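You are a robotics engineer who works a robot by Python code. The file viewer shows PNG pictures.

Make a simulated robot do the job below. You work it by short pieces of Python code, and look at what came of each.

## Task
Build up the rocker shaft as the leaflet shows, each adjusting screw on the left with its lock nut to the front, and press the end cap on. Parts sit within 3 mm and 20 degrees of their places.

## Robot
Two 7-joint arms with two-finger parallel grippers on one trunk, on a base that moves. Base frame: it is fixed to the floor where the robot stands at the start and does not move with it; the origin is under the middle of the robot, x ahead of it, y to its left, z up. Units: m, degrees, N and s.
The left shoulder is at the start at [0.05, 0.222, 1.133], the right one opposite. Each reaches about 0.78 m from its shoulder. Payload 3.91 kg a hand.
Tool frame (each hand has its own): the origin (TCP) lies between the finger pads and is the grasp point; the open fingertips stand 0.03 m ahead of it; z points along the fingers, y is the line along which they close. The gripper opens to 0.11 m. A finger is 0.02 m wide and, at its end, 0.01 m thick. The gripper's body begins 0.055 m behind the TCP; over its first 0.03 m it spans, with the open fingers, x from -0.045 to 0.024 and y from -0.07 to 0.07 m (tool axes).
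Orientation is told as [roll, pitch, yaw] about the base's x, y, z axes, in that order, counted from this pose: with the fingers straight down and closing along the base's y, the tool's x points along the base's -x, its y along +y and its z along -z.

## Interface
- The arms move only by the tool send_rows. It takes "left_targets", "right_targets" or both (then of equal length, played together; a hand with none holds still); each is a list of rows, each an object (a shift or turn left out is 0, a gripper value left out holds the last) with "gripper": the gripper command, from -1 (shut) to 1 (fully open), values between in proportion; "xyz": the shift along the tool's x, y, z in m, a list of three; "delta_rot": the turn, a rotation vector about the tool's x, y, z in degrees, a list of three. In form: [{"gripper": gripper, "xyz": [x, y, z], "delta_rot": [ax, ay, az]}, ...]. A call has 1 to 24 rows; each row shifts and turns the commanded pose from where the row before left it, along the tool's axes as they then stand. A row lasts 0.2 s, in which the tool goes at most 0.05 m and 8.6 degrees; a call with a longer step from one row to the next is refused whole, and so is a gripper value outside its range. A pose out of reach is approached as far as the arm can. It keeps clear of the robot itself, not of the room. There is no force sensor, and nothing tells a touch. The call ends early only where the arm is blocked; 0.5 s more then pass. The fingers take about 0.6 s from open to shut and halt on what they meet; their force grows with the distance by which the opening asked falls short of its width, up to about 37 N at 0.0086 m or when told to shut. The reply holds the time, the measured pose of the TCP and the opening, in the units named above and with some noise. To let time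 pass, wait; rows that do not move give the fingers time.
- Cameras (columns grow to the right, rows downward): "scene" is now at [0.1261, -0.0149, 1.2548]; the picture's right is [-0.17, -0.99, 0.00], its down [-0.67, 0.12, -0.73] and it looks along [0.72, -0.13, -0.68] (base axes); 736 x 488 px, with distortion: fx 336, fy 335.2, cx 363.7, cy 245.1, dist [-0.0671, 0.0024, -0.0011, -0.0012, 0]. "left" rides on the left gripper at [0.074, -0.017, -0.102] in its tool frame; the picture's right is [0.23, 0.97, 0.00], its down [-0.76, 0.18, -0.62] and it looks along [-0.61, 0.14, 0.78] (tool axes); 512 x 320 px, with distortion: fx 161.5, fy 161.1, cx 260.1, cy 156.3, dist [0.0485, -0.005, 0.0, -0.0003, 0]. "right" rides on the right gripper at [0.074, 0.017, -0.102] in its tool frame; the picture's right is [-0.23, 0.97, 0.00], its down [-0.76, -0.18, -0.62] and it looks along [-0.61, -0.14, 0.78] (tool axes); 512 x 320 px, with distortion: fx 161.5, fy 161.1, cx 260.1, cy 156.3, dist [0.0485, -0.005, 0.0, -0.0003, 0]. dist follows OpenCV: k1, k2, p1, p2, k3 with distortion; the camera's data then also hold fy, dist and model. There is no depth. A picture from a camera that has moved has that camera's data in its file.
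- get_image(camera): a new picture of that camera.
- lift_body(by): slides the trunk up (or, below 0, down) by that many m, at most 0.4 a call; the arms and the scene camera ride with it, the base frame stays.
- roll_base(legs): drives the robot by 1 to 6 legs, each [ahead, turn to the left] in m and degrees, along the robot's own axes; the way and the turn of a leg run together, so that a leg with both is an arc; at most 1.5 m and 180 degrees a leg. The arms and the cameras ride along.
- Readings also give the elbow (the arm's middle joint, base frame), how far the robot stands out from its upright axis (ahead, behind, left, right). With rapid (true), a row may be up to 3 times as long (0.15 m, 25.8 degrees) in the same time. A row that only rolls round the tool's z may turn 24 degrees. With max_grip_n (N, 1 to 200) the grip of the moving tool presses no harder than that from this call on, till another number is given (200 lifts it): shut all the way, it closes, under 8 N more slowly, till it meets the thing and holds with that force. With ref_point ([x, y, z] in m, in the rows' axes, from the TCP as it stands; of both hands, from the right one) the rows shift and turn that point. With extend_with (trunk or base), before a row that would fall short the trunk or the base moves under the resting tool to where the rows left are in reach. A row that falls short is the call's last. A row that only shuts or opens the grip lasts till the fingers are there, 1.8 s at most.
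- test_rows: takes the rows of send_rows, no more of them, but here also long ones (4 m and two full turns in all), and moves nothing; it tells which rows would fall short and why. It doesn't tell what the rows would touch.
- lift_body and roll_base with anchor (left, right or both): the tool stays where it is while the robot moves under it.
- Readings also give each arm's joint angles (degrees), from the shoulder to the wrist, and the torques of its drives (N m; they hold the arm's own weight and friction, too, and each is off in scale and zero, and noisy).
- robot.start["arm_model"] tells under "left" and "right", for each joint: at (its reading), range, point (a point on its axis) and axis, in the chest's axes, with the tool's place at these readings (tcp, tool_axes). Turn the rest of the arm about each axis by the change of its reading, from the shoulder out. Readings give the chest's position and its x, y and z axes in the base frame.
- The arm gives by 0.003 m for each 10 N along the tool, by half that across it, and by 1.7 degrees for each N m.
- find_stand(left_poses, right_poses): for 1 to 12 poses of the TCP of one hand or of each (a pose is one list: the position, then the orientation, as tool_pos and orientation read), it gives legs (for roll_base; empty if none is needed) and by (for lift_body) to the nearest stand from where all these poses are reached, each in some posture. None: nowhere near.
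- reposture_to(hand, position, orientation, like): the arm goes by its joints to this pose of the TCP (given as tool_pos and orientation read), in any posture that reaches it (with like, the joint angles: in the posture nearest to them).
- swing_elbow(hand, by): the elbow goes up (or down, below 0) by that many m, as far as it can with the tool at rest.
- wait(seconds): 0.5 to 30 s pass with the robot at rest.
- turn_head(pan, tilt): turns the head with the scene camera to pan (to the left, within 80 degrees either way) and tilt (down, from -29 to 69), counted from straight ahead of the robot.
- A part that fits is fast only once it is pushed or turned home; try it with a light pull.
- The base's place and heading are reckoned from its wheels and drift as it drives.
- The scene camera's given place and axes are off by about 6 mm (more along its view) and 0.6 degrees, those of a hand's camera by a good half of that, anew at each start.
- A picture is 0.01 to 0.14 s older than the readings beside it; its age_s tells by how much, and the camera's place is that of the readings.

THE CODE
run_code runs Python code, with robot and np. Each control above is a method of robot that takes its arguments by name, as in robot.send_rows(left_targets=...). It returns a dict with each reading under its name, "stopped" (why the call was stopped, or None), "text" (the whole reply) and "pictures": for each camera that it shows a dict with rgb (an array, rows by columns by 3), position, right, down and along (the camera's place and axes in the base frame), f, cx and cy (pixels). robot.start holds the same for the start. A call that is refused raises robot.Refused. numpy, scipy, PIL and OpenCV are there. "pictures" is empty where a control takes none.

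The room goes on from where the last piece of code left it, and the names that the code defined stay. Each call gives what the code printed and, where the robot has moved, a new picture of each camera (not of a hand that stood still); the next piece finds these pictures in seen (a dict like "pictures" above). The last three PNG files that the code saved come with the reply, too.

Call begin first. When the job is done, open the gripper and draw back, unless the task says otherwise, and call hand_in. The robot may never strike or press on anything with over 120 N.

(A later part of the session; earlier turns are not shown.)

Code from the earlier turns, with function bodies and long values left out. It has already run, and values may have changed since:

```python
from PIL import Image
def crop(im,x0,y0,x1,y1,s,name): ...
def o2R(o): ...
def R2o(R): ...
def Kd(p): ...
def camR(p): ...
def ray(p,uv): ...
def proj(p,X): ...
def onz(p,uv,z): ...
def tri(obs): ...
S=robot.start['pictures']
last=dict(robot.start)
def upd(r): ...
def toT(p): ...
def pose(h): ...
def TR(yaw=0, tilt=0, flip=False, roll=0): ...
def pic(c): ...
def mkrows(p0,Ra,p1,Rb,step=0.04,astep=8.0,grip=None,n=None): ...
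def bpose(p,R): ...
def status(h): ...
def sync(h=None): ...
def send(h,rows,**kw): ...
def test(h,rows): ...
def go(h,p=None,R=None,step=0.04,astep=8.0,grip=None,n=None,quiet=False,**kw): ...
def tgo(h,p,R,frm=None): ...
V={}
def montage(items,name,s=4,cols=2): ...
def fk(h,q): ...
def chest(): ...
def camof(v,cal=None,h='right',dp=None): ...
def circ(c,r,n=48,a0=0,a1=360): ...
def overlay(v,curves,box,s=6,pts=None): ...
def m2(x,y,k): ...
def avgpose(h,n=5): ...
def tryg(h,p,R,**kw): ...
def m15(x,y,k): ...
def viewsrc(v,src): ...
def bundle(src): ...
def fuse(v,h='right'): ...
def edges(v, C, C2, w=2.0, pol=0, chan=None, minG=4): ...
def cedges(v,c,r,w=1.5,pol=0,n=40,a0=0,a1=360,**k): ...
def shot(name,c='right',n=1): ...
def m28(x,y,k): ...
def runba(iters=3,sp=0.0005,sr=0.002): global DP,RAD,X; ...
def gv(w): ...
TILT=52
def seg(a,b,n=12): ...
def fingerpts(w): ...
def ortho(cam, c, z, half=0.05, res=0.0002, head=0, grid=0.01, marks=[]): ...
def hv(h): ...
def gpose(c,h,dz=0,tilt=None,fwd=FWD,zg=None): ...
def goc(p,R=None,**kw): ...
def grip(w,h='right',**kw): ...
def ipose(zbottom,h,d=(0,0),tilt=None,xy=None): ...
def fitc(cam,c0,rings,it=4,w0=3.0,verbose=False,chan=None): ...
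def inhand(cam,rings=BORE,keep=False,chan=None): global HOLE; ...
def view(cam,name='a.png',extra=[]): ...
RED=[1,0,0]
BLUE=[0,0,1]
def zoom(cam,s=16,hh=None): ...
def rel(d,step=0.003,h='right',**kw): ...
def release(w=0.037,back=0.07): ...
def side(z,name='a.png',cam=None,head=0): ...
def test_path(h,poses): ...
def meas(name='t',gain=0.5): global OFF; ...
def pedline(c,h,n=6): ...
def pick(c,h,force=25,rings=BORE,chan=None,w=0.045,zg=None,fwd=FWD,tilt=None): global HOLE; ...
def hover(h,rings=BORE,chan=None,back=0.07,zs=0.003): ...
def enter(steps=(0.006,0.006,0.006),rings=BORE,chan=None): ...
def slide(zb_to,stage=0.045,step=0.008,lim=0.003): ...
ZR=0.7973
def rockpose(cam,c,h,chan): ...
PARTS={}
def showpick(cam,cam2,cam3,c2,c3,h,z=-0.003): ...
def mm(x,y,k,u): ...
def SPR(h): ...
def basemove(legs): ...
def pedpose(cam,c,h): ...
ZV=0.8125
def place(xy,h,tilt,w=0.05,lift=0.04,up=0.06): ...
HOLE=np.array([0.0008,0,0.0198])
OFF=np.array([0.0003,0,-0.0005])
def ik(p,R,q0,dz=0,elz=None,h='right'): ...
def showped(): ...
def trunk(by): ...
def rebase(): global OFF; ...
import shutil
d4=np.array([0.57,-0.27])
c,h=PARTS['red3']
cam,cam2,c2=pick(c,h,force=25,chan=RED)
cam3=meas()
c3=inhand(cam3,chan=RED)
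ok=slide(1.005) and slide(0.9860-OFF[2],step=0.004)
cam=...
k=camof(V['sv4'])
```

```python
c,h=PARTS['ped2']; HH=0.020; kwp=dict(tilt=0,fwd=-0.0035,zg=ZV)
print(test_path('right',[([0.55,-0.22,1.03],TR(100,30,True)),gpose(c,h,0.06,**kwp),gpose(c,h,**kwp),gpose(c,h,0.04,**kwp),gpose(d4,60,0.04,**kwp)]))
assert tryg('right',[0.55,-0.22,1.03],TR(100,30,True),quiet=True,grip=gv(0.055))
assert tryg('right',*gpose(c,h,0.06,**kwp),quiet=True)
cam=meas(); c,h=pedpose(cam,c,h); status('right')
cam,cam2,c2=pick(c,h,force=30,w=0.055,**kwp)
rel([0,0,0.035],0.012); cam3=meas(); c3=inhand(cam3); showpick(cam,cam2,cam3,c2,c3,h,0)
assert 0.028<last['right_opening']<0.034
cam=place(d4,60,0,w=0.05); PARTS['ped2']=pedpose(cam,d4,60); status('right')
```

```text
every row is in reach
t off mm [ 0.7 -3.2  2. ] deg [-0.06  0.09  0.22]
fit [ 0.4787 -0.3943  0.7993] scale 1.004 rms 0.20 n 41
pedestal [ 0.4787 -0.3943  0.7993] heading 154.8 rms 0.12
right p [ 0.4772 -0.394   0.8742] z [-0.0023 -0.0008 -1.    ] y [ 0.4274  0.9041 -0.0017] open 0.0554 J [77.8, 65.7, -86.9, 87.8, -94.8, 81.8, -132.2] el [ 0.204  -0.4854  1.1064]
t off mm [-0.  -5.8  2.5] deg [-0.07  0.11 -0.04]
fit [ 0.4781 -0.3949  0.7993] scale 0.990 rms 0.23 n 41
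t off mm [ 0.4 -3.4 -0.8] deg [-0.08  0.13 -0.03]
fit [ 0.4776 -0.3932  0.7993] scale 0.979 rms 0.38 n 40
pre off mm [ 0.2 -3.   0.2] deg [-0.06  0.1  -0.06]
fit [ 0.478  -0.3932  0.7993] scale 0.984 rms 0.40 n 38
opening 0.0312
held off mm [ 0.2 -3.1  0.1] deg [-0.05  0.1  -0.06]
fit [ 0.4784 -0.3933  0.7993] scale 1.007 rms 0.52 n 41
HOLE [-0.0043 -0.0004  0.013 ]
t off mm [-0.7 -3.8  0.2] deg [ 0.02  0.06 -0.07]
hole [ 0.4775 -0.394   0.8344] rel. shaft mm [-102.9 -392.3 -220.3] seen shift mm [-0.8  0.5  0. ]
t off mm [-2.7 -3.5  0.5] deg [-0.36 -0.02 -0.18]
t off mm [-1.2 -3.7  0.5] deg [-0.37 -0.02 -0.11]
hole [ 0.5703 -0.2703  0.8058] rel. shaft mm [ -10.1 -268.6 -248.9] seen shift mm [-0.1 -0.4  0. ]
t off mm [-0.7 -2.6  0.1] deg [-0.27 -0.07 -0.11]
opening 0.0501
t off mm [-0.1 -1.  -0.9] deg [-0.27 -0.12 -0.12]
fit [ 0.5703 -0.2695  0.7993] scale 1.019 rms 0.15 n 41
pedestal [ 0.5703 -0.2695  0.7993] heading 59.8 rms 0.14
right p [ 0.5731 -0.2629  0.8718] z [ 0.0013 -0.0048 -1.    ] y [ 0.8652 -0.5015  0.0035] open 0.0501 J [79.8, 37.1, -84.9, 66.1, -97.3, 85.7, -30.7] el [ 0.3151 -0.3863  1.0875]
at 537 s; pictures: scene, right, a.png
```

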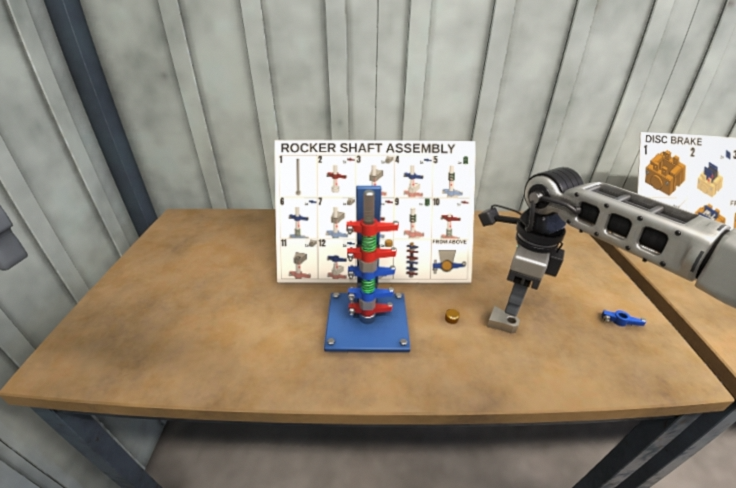

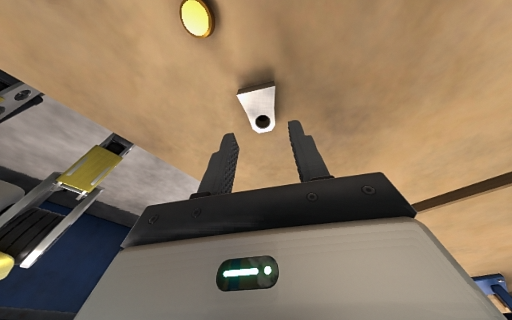

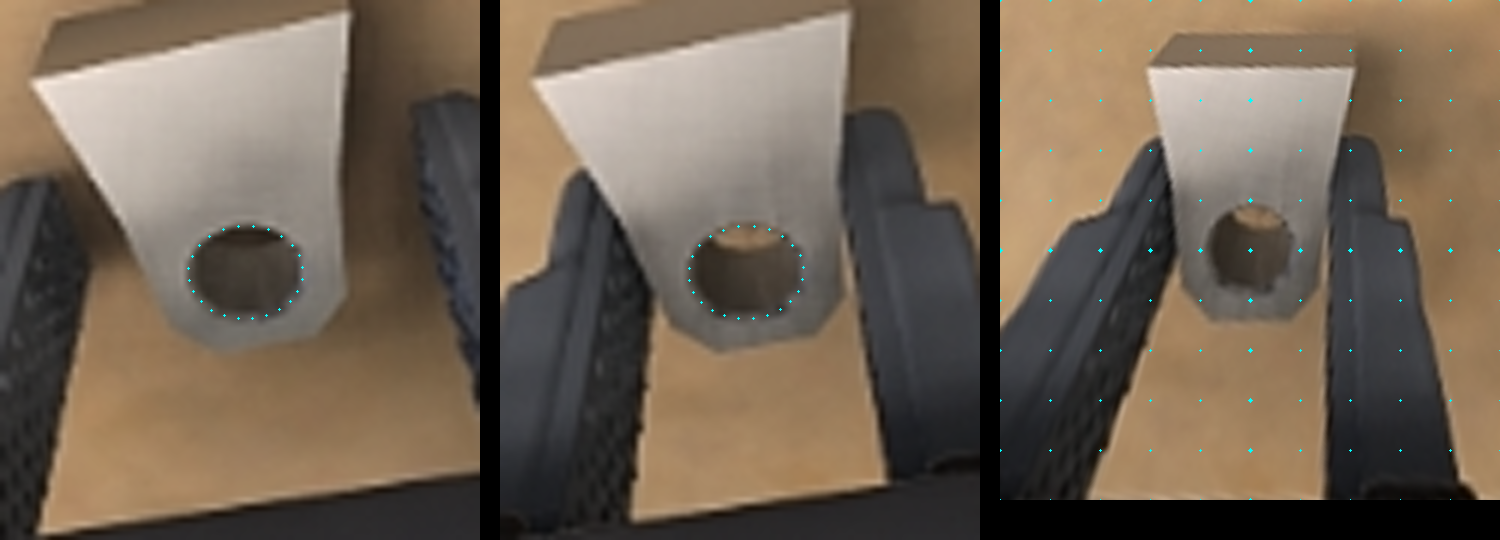

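```python
c,h=PARTS['ped2']
assert tryg('right',*gpose(c,h,0.06),quiet=True); meas()
cam,cam2,c2=pick(c,h,force=37,zg=0.8078,w=0.046)
rel([0,0,0.03],0.01); cam3=meas(); c3=inhand(cam3); status('right'); showped(); shutil.copy('a.png','b.png')
assert 0.028<last['right_opening']<0.033
TOP=np.array([0.5799,-0.0015,1.0547])
cam=hover(0)
```

```text
t off mm [-1.4 -3.1 -0.1] deg [-0.09 -0.23  0.12]
t off mm [-2.2 -2.6 -0.1] deg [-0.1  -0.18  0.17]
fit [ 0.5698 -0.2696  0.7993] scale 0.977 rms 0.26 n 41
t off mm [-1.8 -2.5 -0. ] deg [-0.14 -0.21  0.06]
fit [ 0.57   -0.2699  0.7993] scale 1.002 rms 0.33 n 41
pre off mm [-1.3 -1.   0.2] deg [-0.09 -0.18  0.11]
fit [ 0.5698 -0.2696  0.7993] scale 0.995 rms 0.32 n 39
opening 0.0311
held off mm [-1.2 -1.1  0.3] deg [-0.09 -0.17  0.11]
fit [ 0.5695 -0.2694  0.7993] scale 0.992 rms 0.29 n 39
HOLE [ 0.002  -0.0003  0.017 ]
t off mm [-2.2 -1.6 -1.6] deg [-0.09 -0.17  0.07]
hole [ 0.5686 -0.2699  0.8273] rel. shaft mm [ -11.8 -268.2 -227.4] seen shift mm [-0.1  0.   0. ]
right p [ 0.562  -0.2824  0.8364] z [ 0.3977  0.6803 -0.6156] y [ 0.865  -0.5017  0.0043] open 0.0311 J [48.8, 56.4, -60.5, 73.6, -60.0, 48.5, -70.1] el [ 0.2085 -0.4627  1.021 ]
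every row is in reach
t off mm [-3.3 -0.9  0.3] deg [-0.21  0.03  0.16]
hole [ 0.5084 -0.0008  1.0877] rel. shaft mm [-71.5   0.7  33. ] seen shift mm [-0.2 -0.3  0. ]
shaft seen at [-0.6  0.5  0. ] -> true offset [-2.7 -1.4  0.3]
t off mm [-1.7 -1.1  0. ] deg [-0.24 -0.02  0.12]
hole [ 0.5807 -0.0014  1.0829] rel. shaft mm [ 0.8  0.1 28.2] seen shift mm [-0.1 -0.3  0. ]
t off mm [-2.2 -1.5 -0.7] deg [-0.18 -0.06  0.06]
hole [ 0.5798 -0.0018  1.0771] rel. shaft mm [-0.1 -0.3 22.4] seen shift mm [-0.  -0.3  0. ]
right p [ 0.5653 -0.0017  1.0856] z [ 0.7891 -0.0015 -0.6143] y [ 0.0015 -1.      0.0043] open 0.0311 J [94.8, 15.0, -80.9, 96.1, -135.6, 90.1, 77.4] el [ 0.3581 -0.2782  1.1528]
OFF [-2.157  -1.317  -0.3736] [14.3, 0.42, 6.07, -0.22, -0.88, -0.12, 0.02]
at 554 s; pictures: scene, right, b.png, a.png
```

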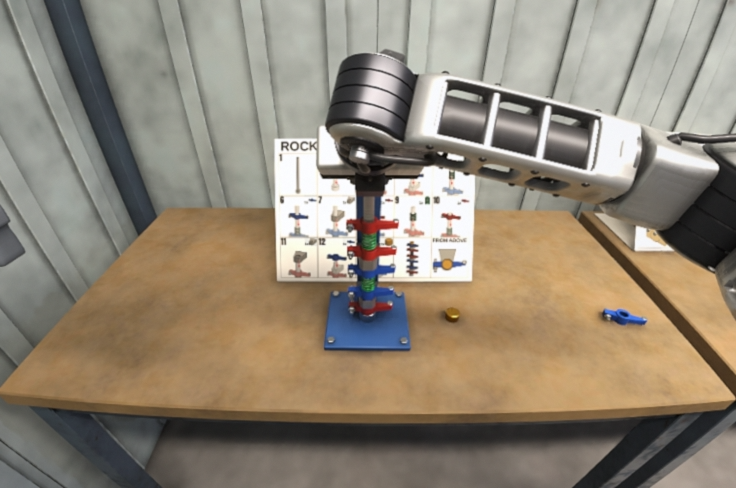

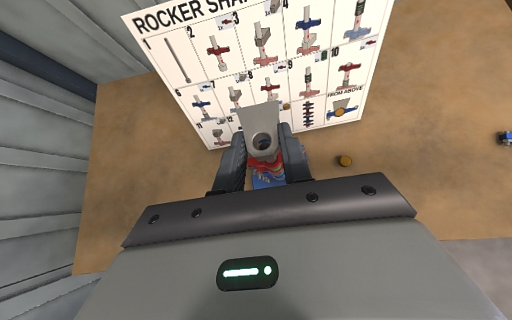

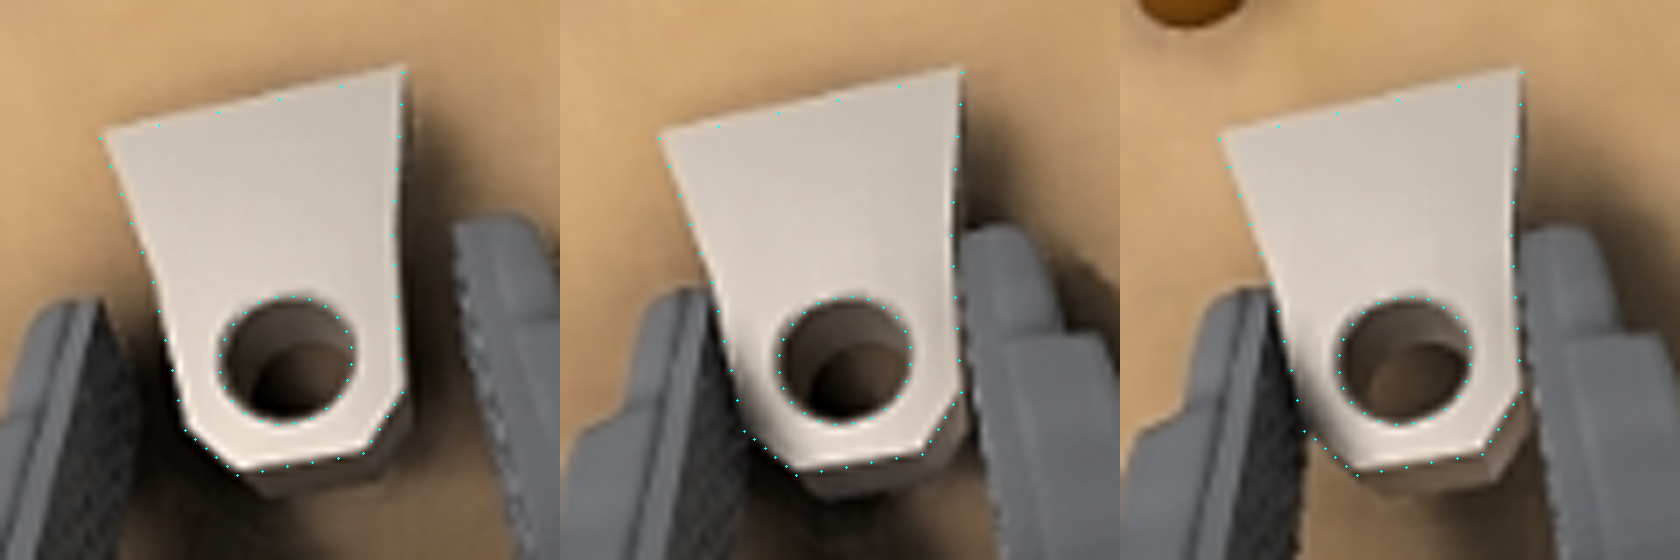

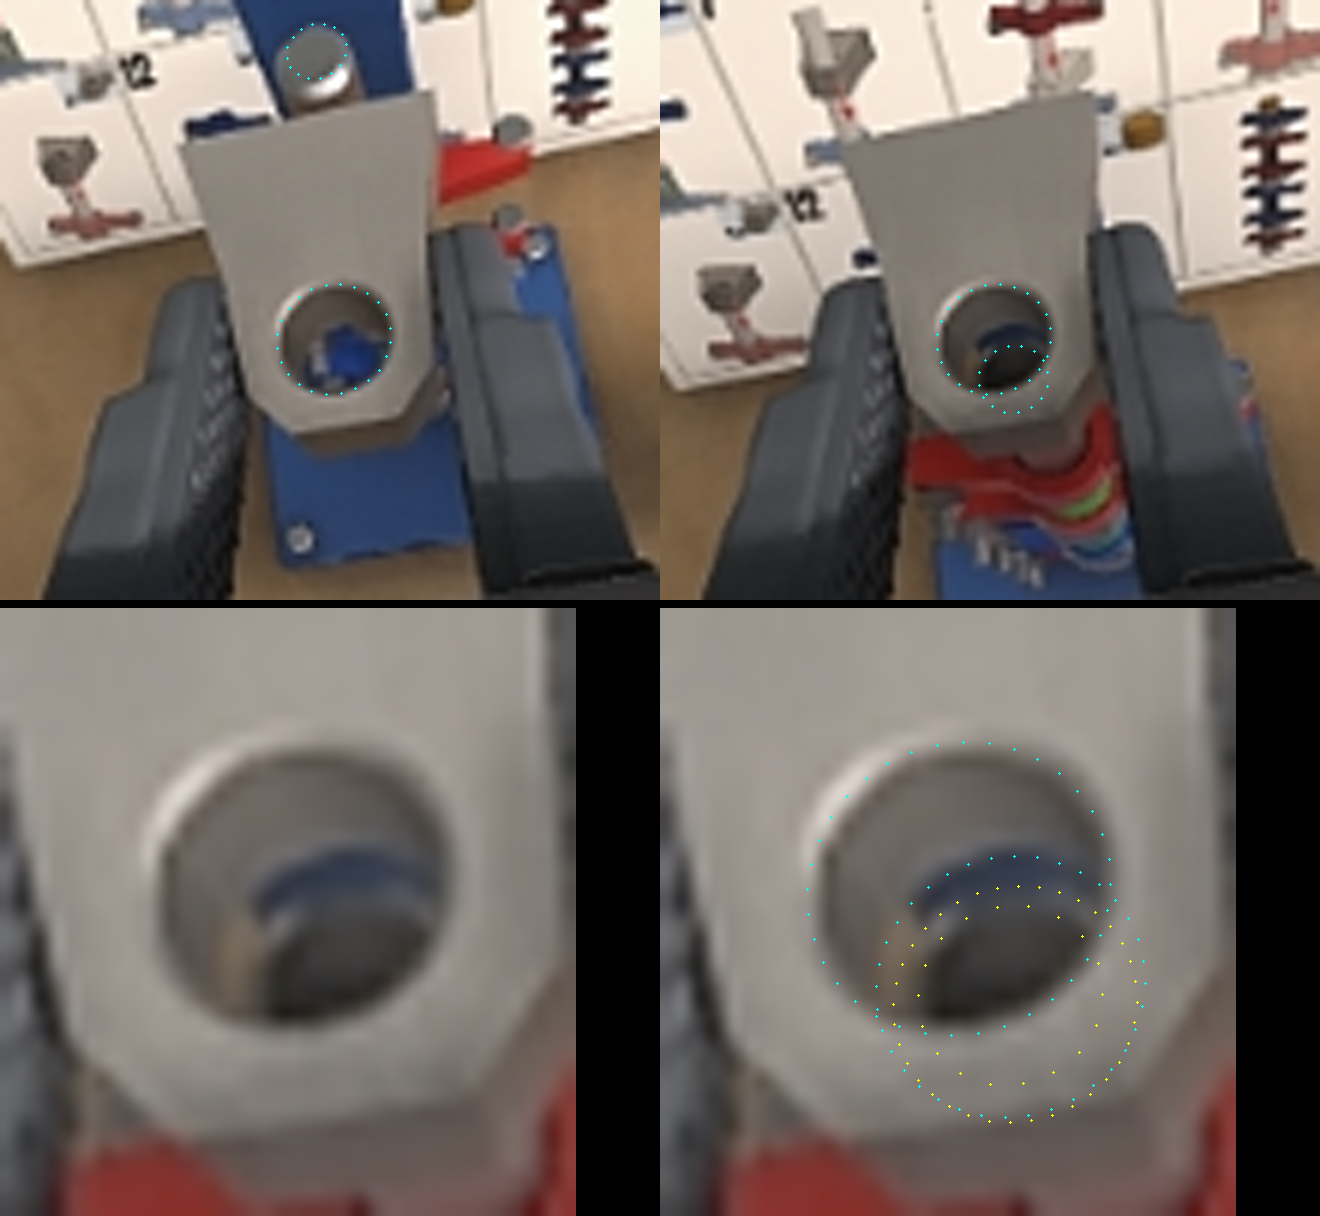

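```python
rel([-0.0004,-0.0003,0]); cam=enter((0.006,0.005,0.004,0.005))
```

```text
t off mm [-1.4 -2.9  0.3] deg [-0.14 -0.17  0.18]
hole [ 0.5802 -0.0036  1.0722] rel. shaft mm [ 0.3 -2.1 17.5] seen shift mm [-0.1 -0.3  0. ]
   tq [12.48, -0.05, 5.08, 0.03, -0.38, 0.16, 0.01] 0.0311
t off mm [-2.  -0.5  3.5] deg [ 0.14 -0.89  0.26]
hole [ 0.5797 -0.0011  1.0705] rel. shaft mm [-0.2  0.4 15.8] seen shift mm [-0.1 -0.3  0. ]
   tq [9.01, 0.88, 2.84, 0.11, 0.83, 0.98, -0.04] 0.0311
HALT
at 557 s; pictures: scene, right, a.png
```

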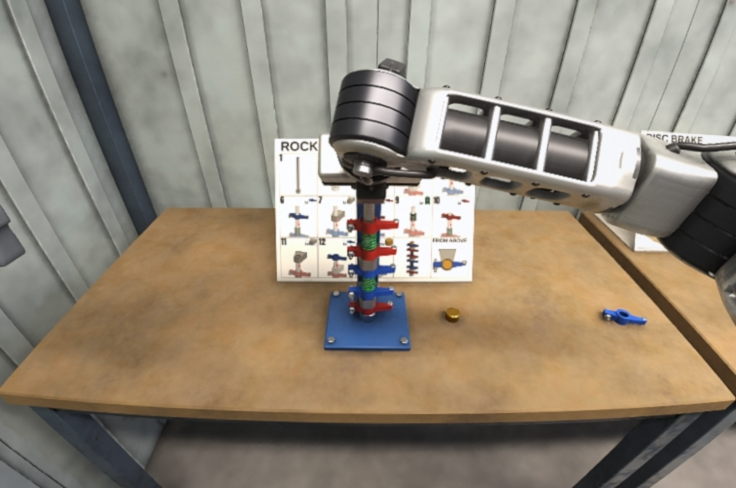

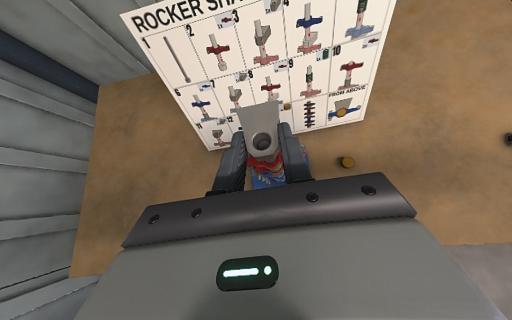

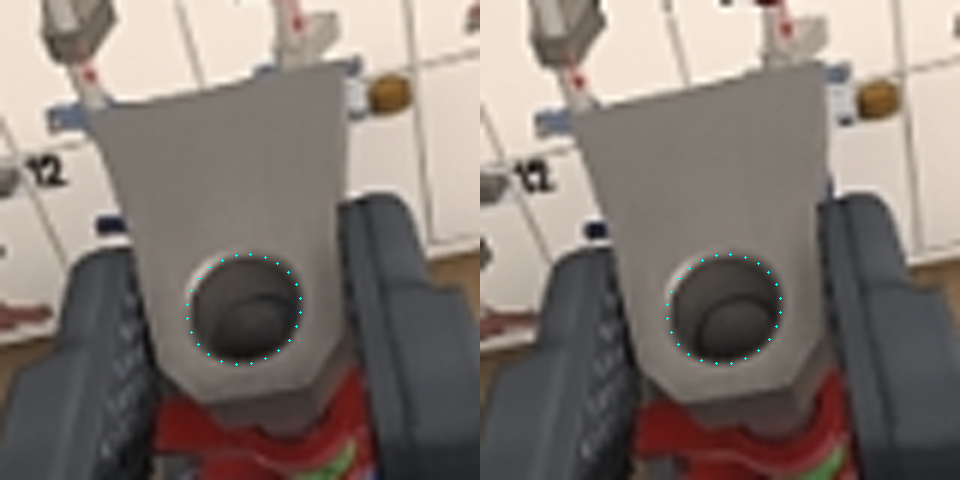

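```python
camj=cam; OFF=np.array([-0.002,-0.0015,-0.0003])
rel([0,0,0.006],0.003); cam=meas(gain=0.3); inhand(cam); print(last['right_joint torques']); z1=zoom(cam,12)
rel([0,0,0.004],0.003); cam=meas(gain=0.3); inhand(cam); print(last['right_joint torques']); z2=zoom(cam,12)
montage(zoom(camj,12)+z1+z2,'a.png',1,2)
pt,Rt=cam['tool']; c=pt+Rt@HOLE; u=proj(cam,c)
Image.fromarray(overlay(cam,[pedline(c,0)],(u[0]-40,u[1]-50,u[0]+40,u[1]+30),10)).save('b.png')
```

```text
t off mm [-2.2 -1.8 -0.6] deg [-0.06 -0.17  0.09]
hole [ 0.5794 -0.0024  1.0722] rel. shaft mm [-0.5 -0.9 17.5] seen shift mm [-0.  -0.3  0. ]
[12.9, 0.73, 5.27, 0.16, -0.34, 0.4, -0.01]
t off mm [-3.1 -2.2 -1.2] deg [-0.19  0.02  0.16]
hole [ 0.5784 -0.0028  1.0756] rel. shaft mm [-1.5 -1.3 20.9] seen shift mm [-0.  -0.3  0. ]
[14.07, 0.3, 6.13, -0.06, -0.88, -0.15, 0.04]
at 560 s; pictures: scene, right, a.png, b.png
```

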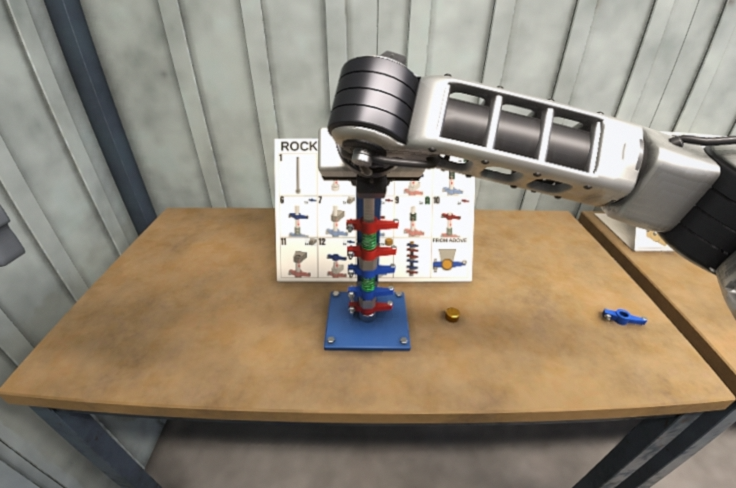

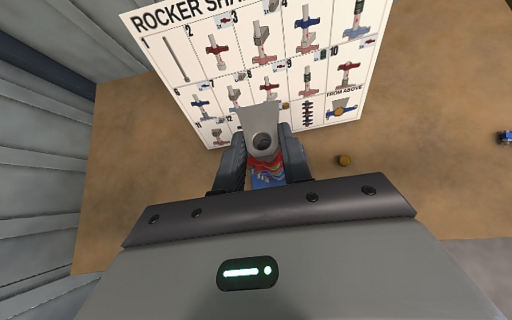

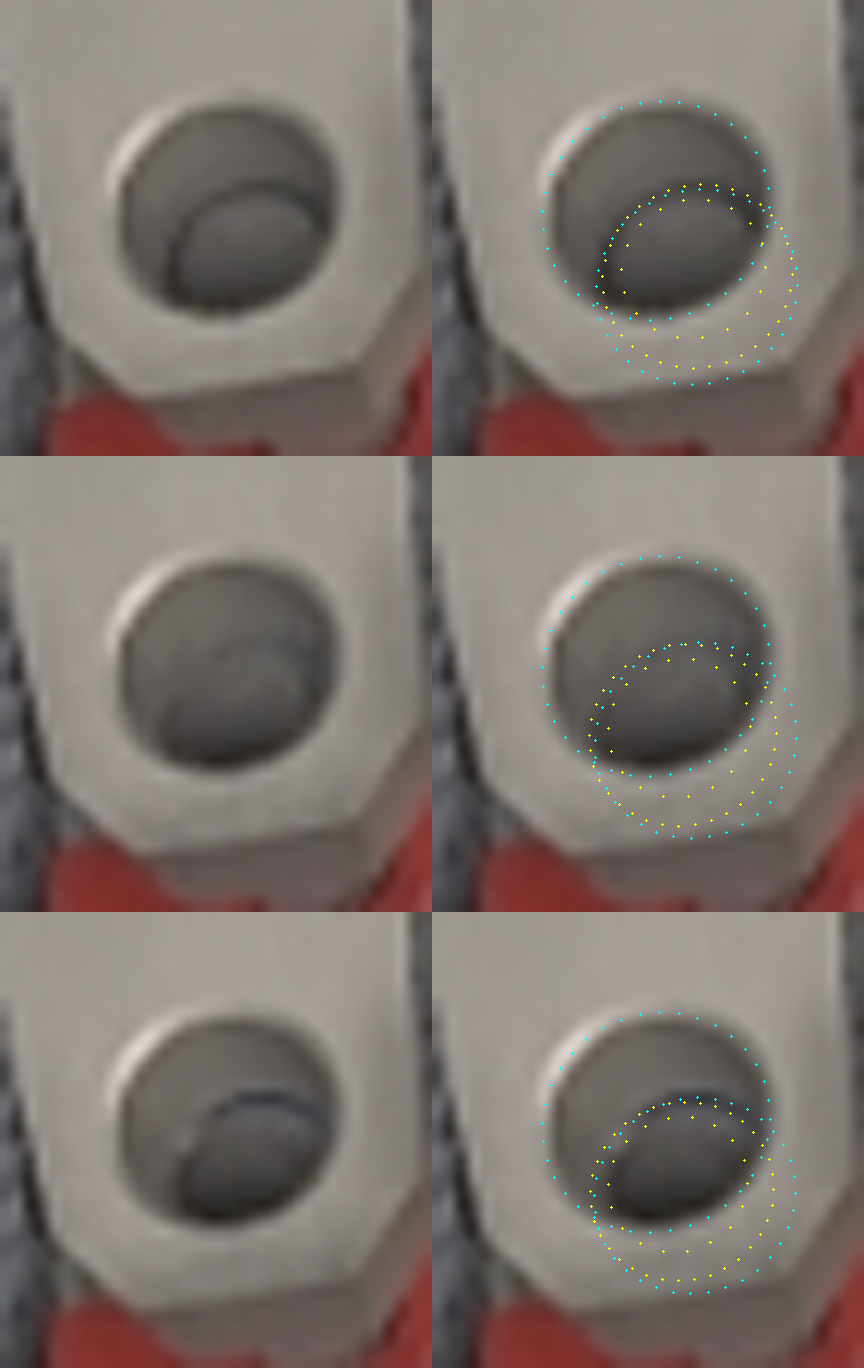

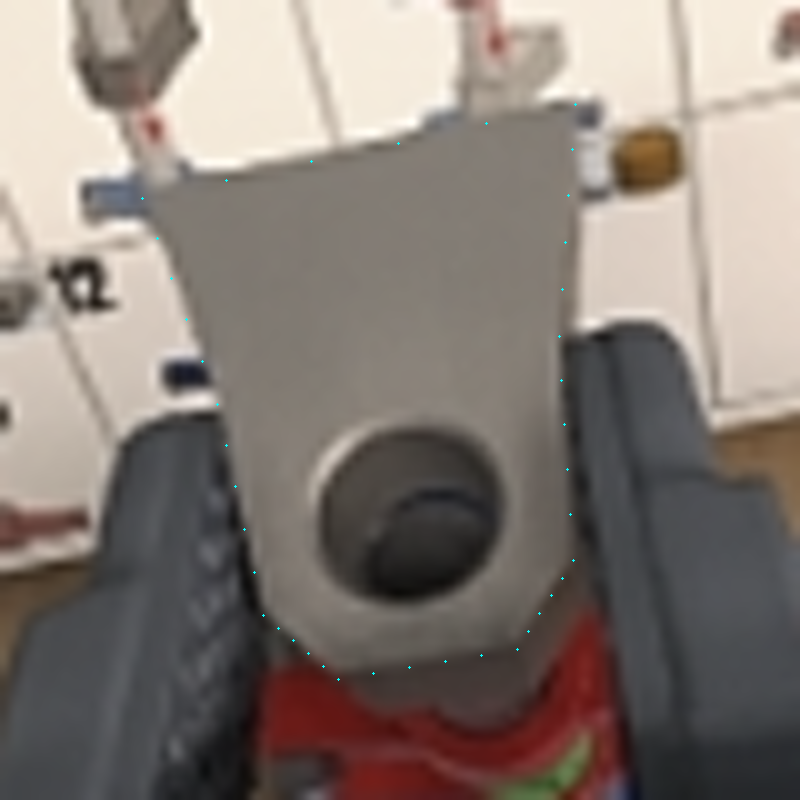

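```python
rel([0.0003,0.0010,0]); cam=meas(gain=0.3); inhand(cam); t0=np.array(last['right_joint torques']); print(t0); ims=[zoom(cam,10)[0]]
for i in range(7):
    rel([0,0,-0.002],0.001); cam=meas(gain=0.2); inhand(cam); t=np.array(last['right_joint torques']); print('   dtq',t-t0); ims.append(zoom(cam,10)[0])
    if t[0]-t0[0]<-3.0: print('HALT'); break
montage(ims,'a.png',1,4)
```

```text
t off mm [-2.1 -3.1 -0.9] deg [-0.17 -0.03  0.15]
hole [ 0.5798 -0.0028  1.0759] rel. shaft mm [-0.1 -1.3 21.2] seen shift mm [-0.  -0.3  0. ]
[13.83  0.49  6.1  -0.25 -0.87 -0.11  0.03]
t off mm [-3.2 -2.4 -0.4] deg [-0.17 -0.01  0.14]
hole [ 0.5787 -0.002   1.0744] rel. shaft mm [-1.2 -0.5 19.7] seen shift mm [-0.  -0.4  0. ]
   dtq [ 0.18 -0.52  0.05  0.12  0.02 -0.01  0.  ]
t off mm [-3.2 -2.8  0.7] deg [-0.12 -0.03  0.13]
hole [ 0.5787 -0.0025  1.0735] rel. shaft mm [-1.2 -1.  18.8] seen shift mm [-0.  -0.3  0. ]
   dtq [ 0.11 -0.39 -0.13  0.06  0.   -0.01 -0.01]
t off mm [-2.5 -1.7  0.9] deg [-0.06 -0.25  0.21]
hole [ 0.5794 -0.0013  1.0718] rel. shaft mm [-0.5  0.2 17.1] seen shift mm [-0.1 -0.3  0. ]
   dtq [-1.66  0.9  -1.08  0.08  0.41  0.54 -0.04]
t off mm [-1.7 -1.2 -1.5] deg [-0.17 -0.07  0.12]
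hole [ 0.5802 -0.0008  1.0673] rel. shaft mm [ 0.3  0.7 12.6] seen shift mm [-0.1 -0.3  0. ]
   dtq [-0.14  0.02 -0.31  0.11  0.16  0.52 -0.04]
t off mm [-1.5 -2.3 -0.7] deg [-0.13 -0.15  0.18]
hole [ 0.5804 -0.0019  1.0662] rel. shaft mm [ 0.5 -0.4 11.5] seen shift mm [-0.1 -0.3  0. ]
   dtq [-0.51 -0.19 -0.48  0.39  0.33  0.43 -0.02]
t off mm [-1.5 -1.2 -0.7] deg [-0.03 -0.19  0.34]
hole [ 0.5804 -0.0007  1.0642] rel. shaft mm [0.5 0.8 9.5] seen shift mm [-0.1 -0.3  0. ]
   dtq [-0.88  0.74 -0.79  0.28  0.44  0.8  -0.03]
t off mm [-2.3 -1.5 -0.9] deg [-0.1  -0.18  0.26]
hole [ 0.5797 -0.0011  1.0619] rel. shaft mm [-0.2  0.4  7.2] seen shift mm [-0.1 -0.3  0. ]
   dtq [-0.98  0.69 -0.89  0.35  0.51  0.8  -0.02]
at 570 s; pictures: scene, right, a.png
```

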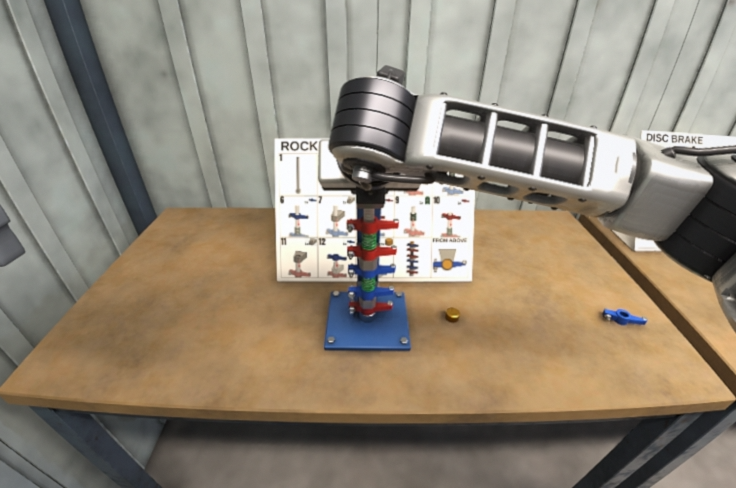

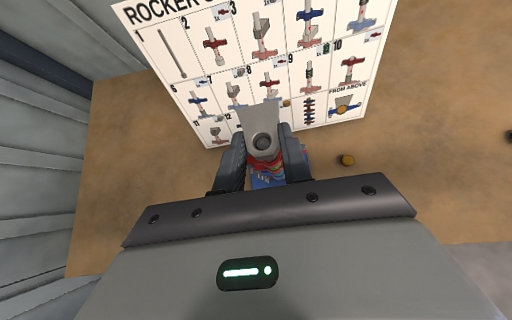

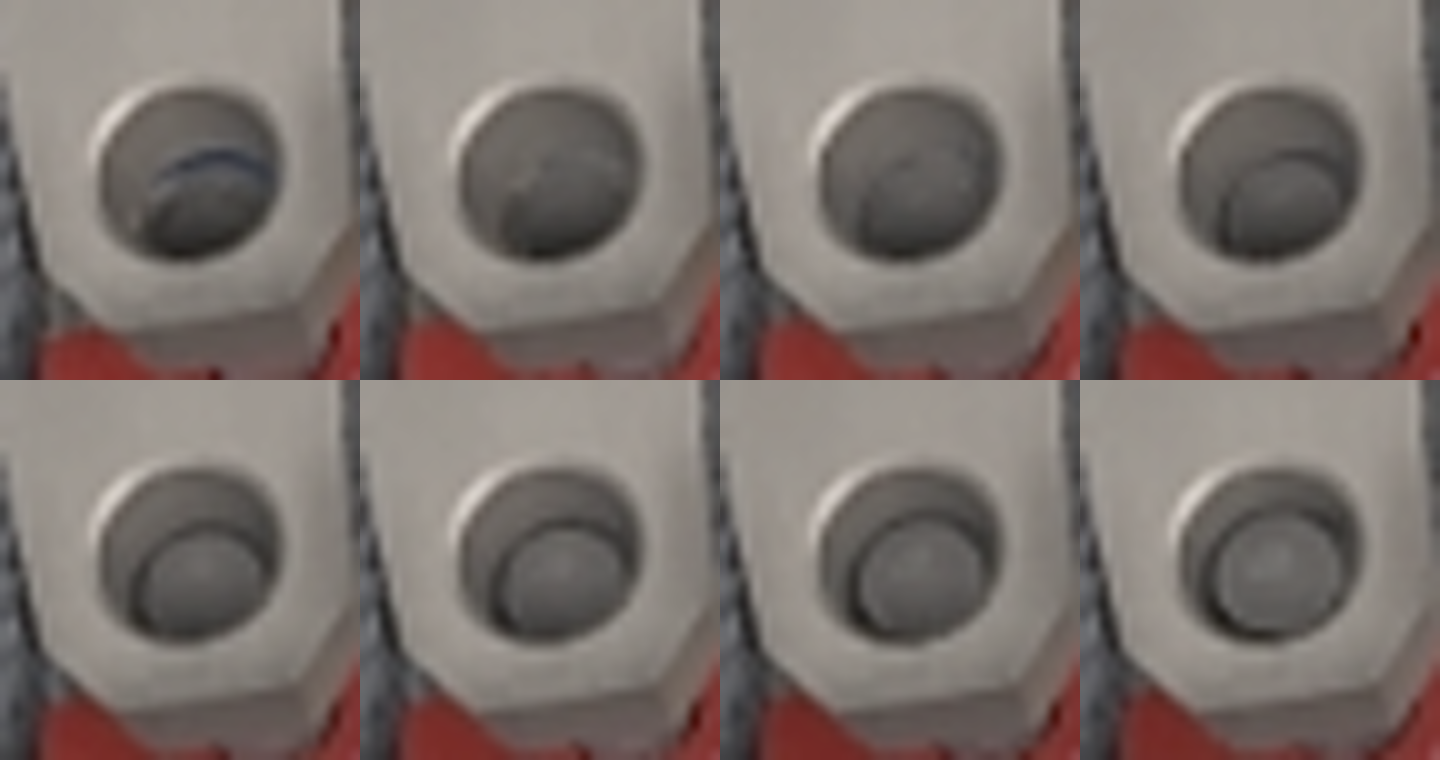

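```python
rel([0.0002,0.0008,0]); rel([0,0,-0.008],0.002); cam=meas(gain=0.2); print(np.array(last['right_joint torques'])-t0)
ok=slide(1.02,step=0.004) and slide(1.0040-OFF[2],step=0.004)
status('right')
if ok:
    release(0.043); cam=meas('put10',0.3)
    c=np.r_[TOP[:2],1.0237]; u=proj(cam,c)
    montage([overlay(cam,[pedline(c,0)],(u[0]-40,u[1]-35,u[0]+40,u[1]+45),8),ortho(cam,TOP,1.0237,half=0.064)],'a.png',1)
```

```text
t off mm [-2.4 -2.8  0.4] deg [-0.23 -0.2   0.09]
[-0.61 -0.73 -0.37  0.89  0.44  0.18  0.  ]
t off mm [-1.2 -2.1 -1.5] deg [-0.19  0.09  0.11]
   zb 1.0200 tq [14.65, 0.15, 6.66, -0.22, -1.22, -0.38, 0.03] open 0.0311
t off mm [-2.  -2.4 -1. ] deg [-0.18 -0.03  0.21]
   zb 1.0046 tq [14.46, 0.0, 6.12, 0.2, -0.87, -0.05, 0.03] open 0.0311
right p [ 0.5656 -0.0002  1.0329] z [ 0.788   0.0003 -0.6157] y [ 0.0029 -1.      0.0032] open 0.0311 J [89.3, 15.7, -84.6, 97.9, -141.4, 87.4, 81.0] el [ 0.3578 -0.2814  1.1236]
opening 0.0431
put10 off mm [-2.7 -2.1 -0.7] deg [-0.18 -0.    0.09]
at 579 s; pictures: scene, right, b.png, a.png
```

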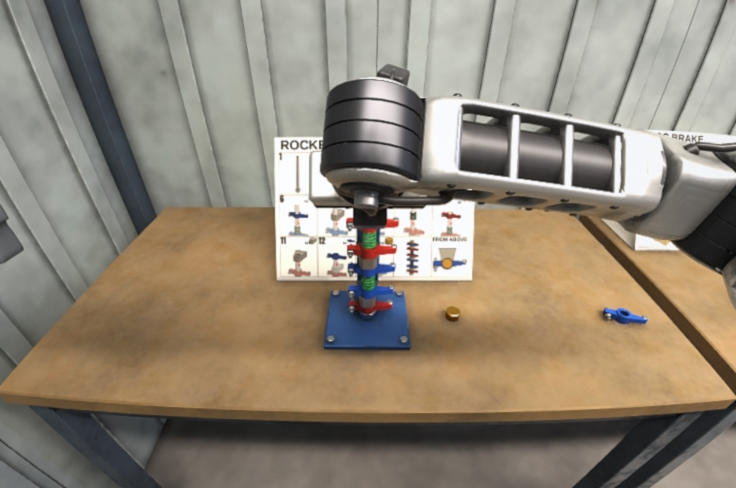

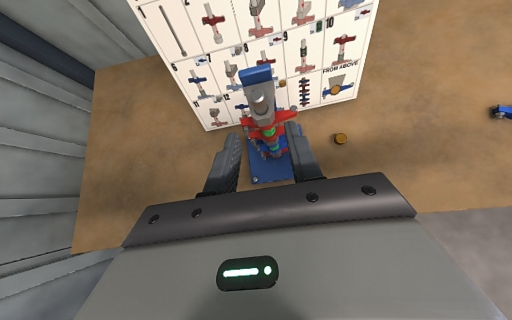

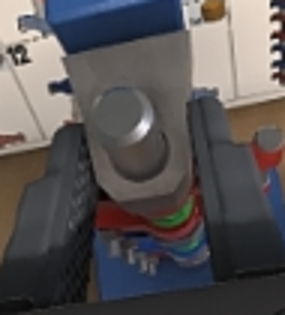

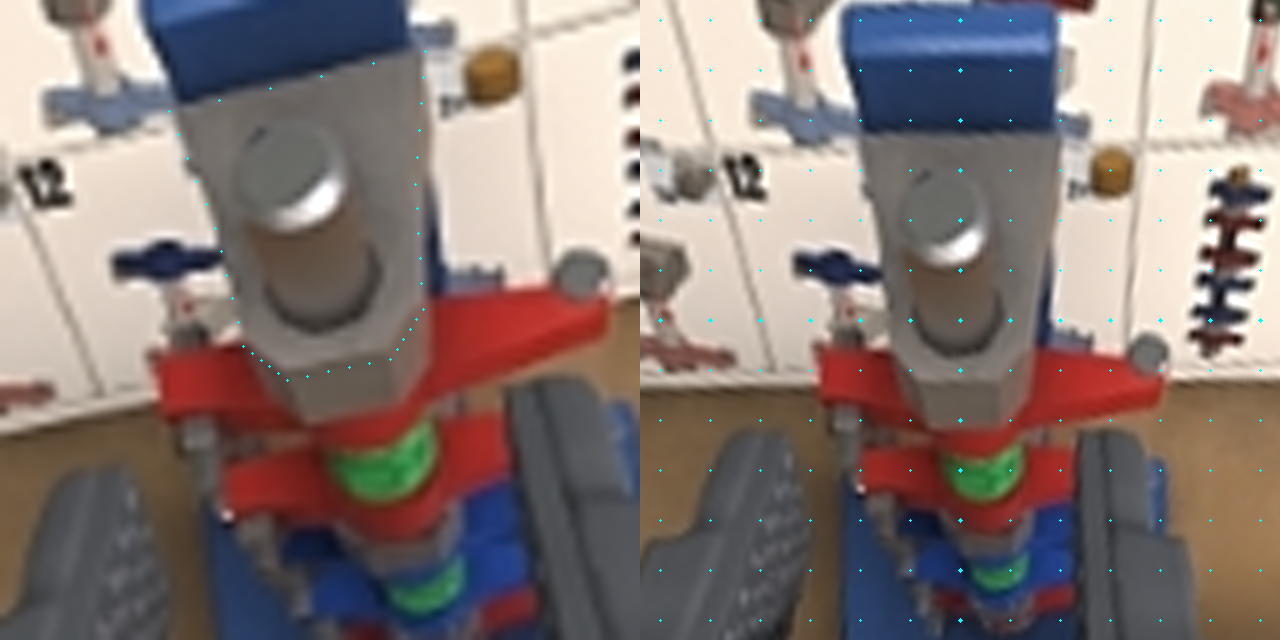

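```python
assert tryg('right',[0.48,-0.15,1.06],TR(20,40,True),quiet=True)
assert tryg('right',[0.45,-0.42,0.96],TR(60,35,True),quiet=True,grip=gv(0.045))
r=upd(robot.lift_body(by=-0.06)); basemove([[0.13,0]]); OFF=np.zeros(3); status('right'); status('left')
c,h=PARTS['blue1']; c=c+[0.003,0.002,0]; HH=0.018
print(test_path('right',[gpose(c,h,0.06,tilt=40),gpose(c,h,0.035),gpose(c,h)]))
cam=meas(gain=0.3); Image.fromarray(ortho(cam,c,ZR,half=0.06)).save('a.png')
```

```text
base [ 0.0146  0.003  17.1   ] -> [ 0.1388  0.0401 17.    ] in bench frame [ 0.1445 -0.0015] None
right p [ 0.5789 -0.4204  0.9022] z [ 0.2859  0.4972 -0.8192] y [ 0.8669 -0.4985  0.    ] open 0.0455 J [73.1, 86.3, -74.6, 90.5, -60.8, 69.9, -61.5] el [ 0.2374 -0.5202  1.0643]
left p [0.4699 0.3386 1.0852] z [-0.0032  0.0023 -1.    ] y [-0.1668 -0.986  -0.0017] open 0.1099 J [142.2, 71.6, -109.1, 111.0, -63.3, 112.8, 32.0] el [0.2649 0.5002 1.1558]
every row is in reach
t off mm [-0.9 -0.5 -0. ] deg [0.04 0.02 0.07]
at 586 s; pictures: scene, right, left, a.png
```

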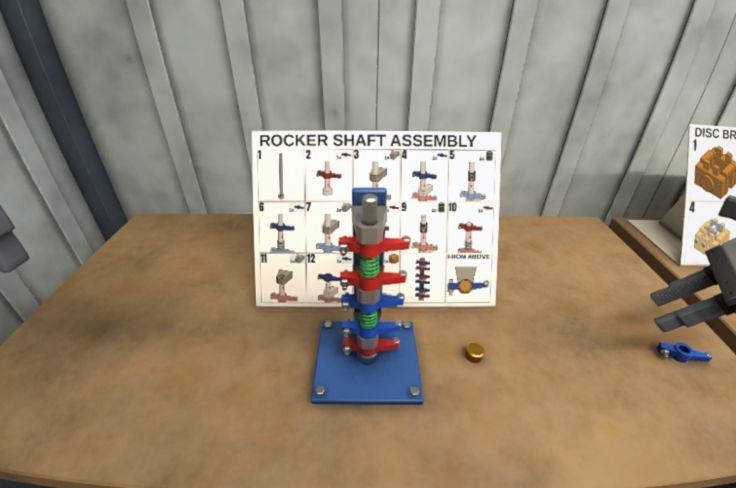

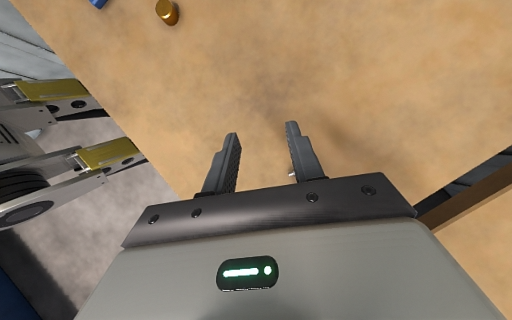

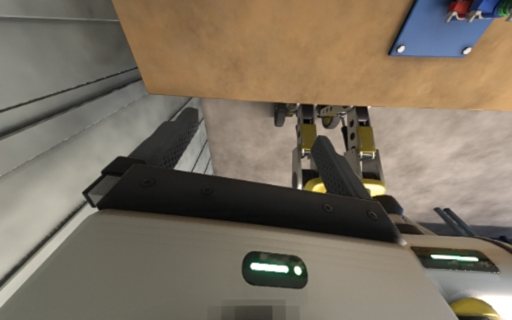

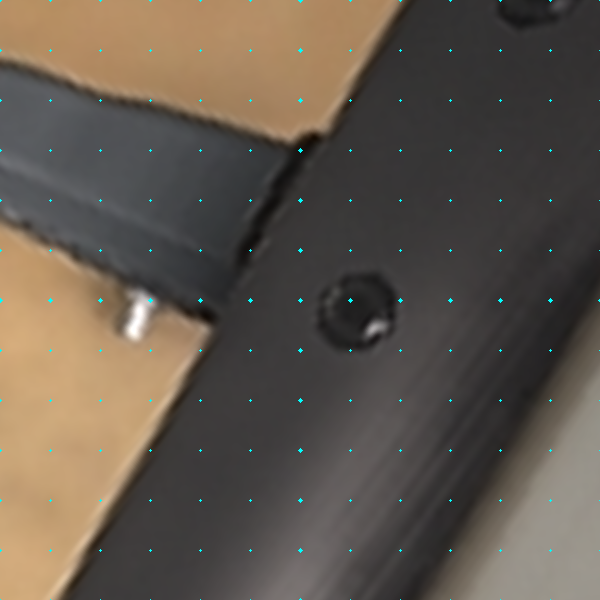

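```python
print('tray corner',onz(toT(S['scene']),(543,163),0.81),onz(toT(S['scene']),(586,185),0.81))
assert tryg('right',*gpose(c,h,0.06,tilt=40),quiet=True)
cam=meas(); c,h=rockpose(cam,c,h,BLUE)
cam,cam2,c2=pick(c,h,force=25,chan=BLUE)
rel([0,0,0.04],0.012); cam3=meas(); c3=inhand(cam3,chan=BLUE); status('right')
showpick(cam,cam2,cam3,c2,c3,h)
```

```text
tray corner [ 0.6248 -0.8544  0.81  ] [ 0.4964 -0.8681  0.81  ]
t off mm [-0.8 -5.5  0.6] deg [-0.07 -0.1   0.06]
fit [ 0.5818 -0.4993  0.7973] scale 1.002 rms 0.21 n 41
fit [ 0.5727 -0.5391  0.7942] scale 0.990 rms 0.15 n 41
rocker [ 0.5818 -0.4993  0.7973] heading 70.3 arm 0.0408
t off mm [-1.1 -2.4  0.8] deg [-0.06 -0.13  0.03]
fit [ 0.5825 -0.4983  0.7973] scale 0.997 rms 0.27 n 40
t off mm [-1.9 -1.7  0.8] deg [ 0.11 -0.21 -0.02]
fit [ 0.5816 -0.4993  0.7973] scale 0.994 rms 0.23 n 41
pre off mm [-2.3 -1.2  0.2] deg [ 0.08 -0.18  0.  ]
fit [ 0.5824 -0.4992  0.7973] scale 0.988 rms 0.25 n 41
opening 0.0265
held off mm [-2.2 -1.3  0.4] deg [ 0.04 -0.16 -0.01]
fit [ 0.5807 -0.4986  0.7973] scale 0.974 rms 0.32 n 38
HOLE [0.0011 0.0001 0.0191]
t off mm [-3.1 -1.1  0.3] deg [-0.04 -0.14  0.05]
hole [ 0.5799 -0.4985  0.8372] rel. shaft mm [  -0.  -497.  -217.5] seen shift mm [-0.5 -0.1  0. ]
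right p [ 0.5755 -0.5126  0.8477] z [ 0.2667  0.7415 -0.6157] y [ 0.9418 -0.336   0.0032] open 0.0266 J [60.3, 74.3, -71.5, 47.2, -37.4, 88.6, -105.4] el [ 0.2864 -0.5041  1.025 ]
at 596 s; pictures: scene, right, a.png
```

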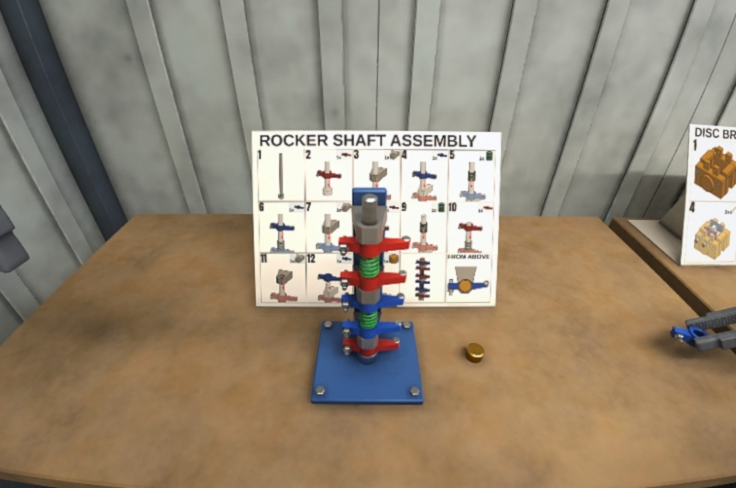

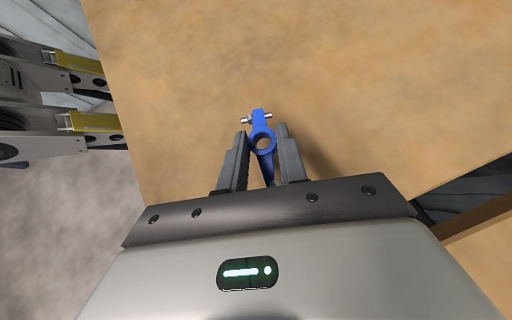

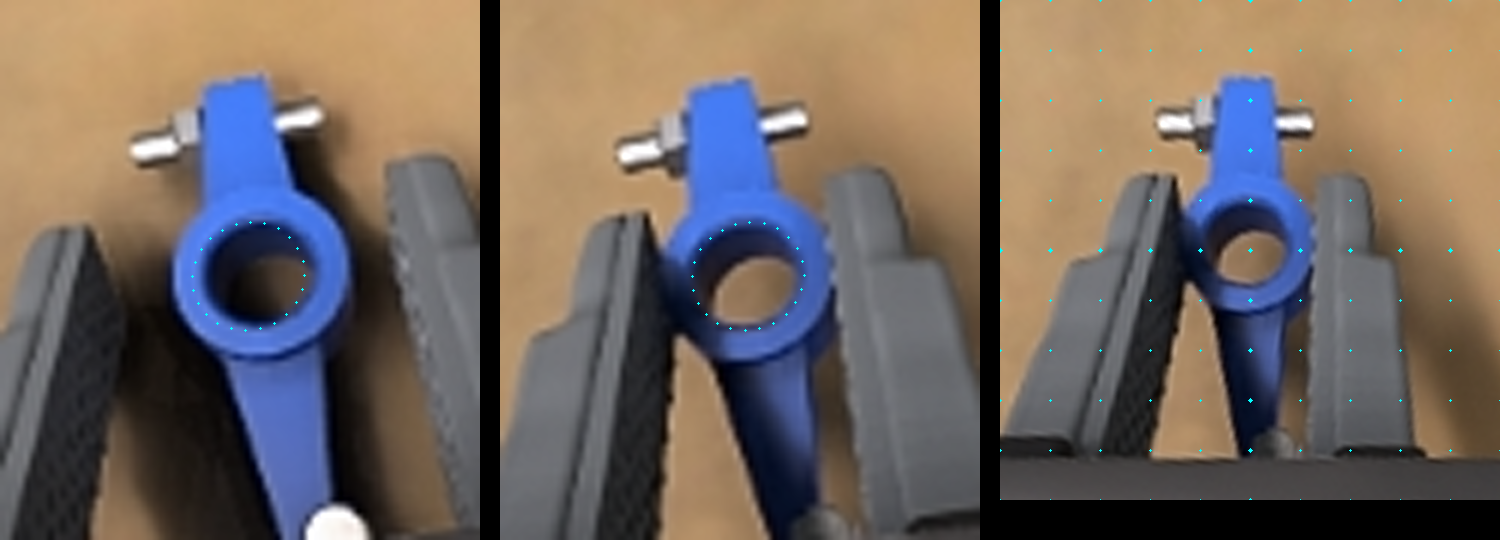

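```python
HOLE[1]=-0.0003
trunk(0.08); rebase()
assert tryg('right',[0.57,-0.3,1.08],TR(80,TILT,True),quiet=True)
ts=[]
for hh,bk in((80,0.075),(90,0.075),(90,0.065)):
    pp,RR=ipose(TOP[2]+0.015,hh,-bk*hv(hh)[:2])
    assert tryg('right',pp-OFF,RR,quiet=True); cam=meas('top%d'%len(ts))
    t=fitc(cam,TOP,[(0.006,0,0,360)],w0=3,verbose=True); ts.append((cam,t)); print(np.round((t-TOP)*1000,1))
ims=[]
for k,t in ts:
    u=proj(k,t); ims.append(overlay(k,[circ(t,0.006,16)],(u[0]-20,u[1]-20,u[0]+30,u[1]+30),10))
montage(ims,'a.png',1,3); status('right')
```

```text
t off mm [-3.5 -1.6 -0.6] deg [-0.07 -0.12 -0.01]
chest [0.1379, 0.0399, 1.1525]
top0 off mm [-0.9 -0.9 -0.9] deg [ 0.18 -0.01  0.01]
fit [ 0.5801 -0.0035  1.0547] scale 1.057 rms 0.60 n 20
[ 0.2 -2.   0. ]
top1 off mm [-1.3  0.7 -0.1] deg [ 0.03  0.05 -0.13]
fit [ 0.5797 -0.0014  1.0547] scale 0.955 rms 0.37 n 39
[-0.2  0.1  0. ]
top2 off mm [-0.9  1.1 -0.2] deg [ 0.12  0.05 -0.16]
fit [ 0.5805 -0.0008  1.0547] scale 0.952 rms 0.31 n 40
[0.6 0.7 0. ]
right p [ 0.5812 -0.0809  1.0983] z [ 0.0028  0.7891 -0.6143] y [ 1.     -0.0035 -0.    ] open 0.0266 J [82.9, 50.5, -67.6, 104.1, -59.0, 65.3, -38.9] el [ 0.4022 -0.4389  1.1291]
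at 605 s; pictures: scene, right, left, a.png
```

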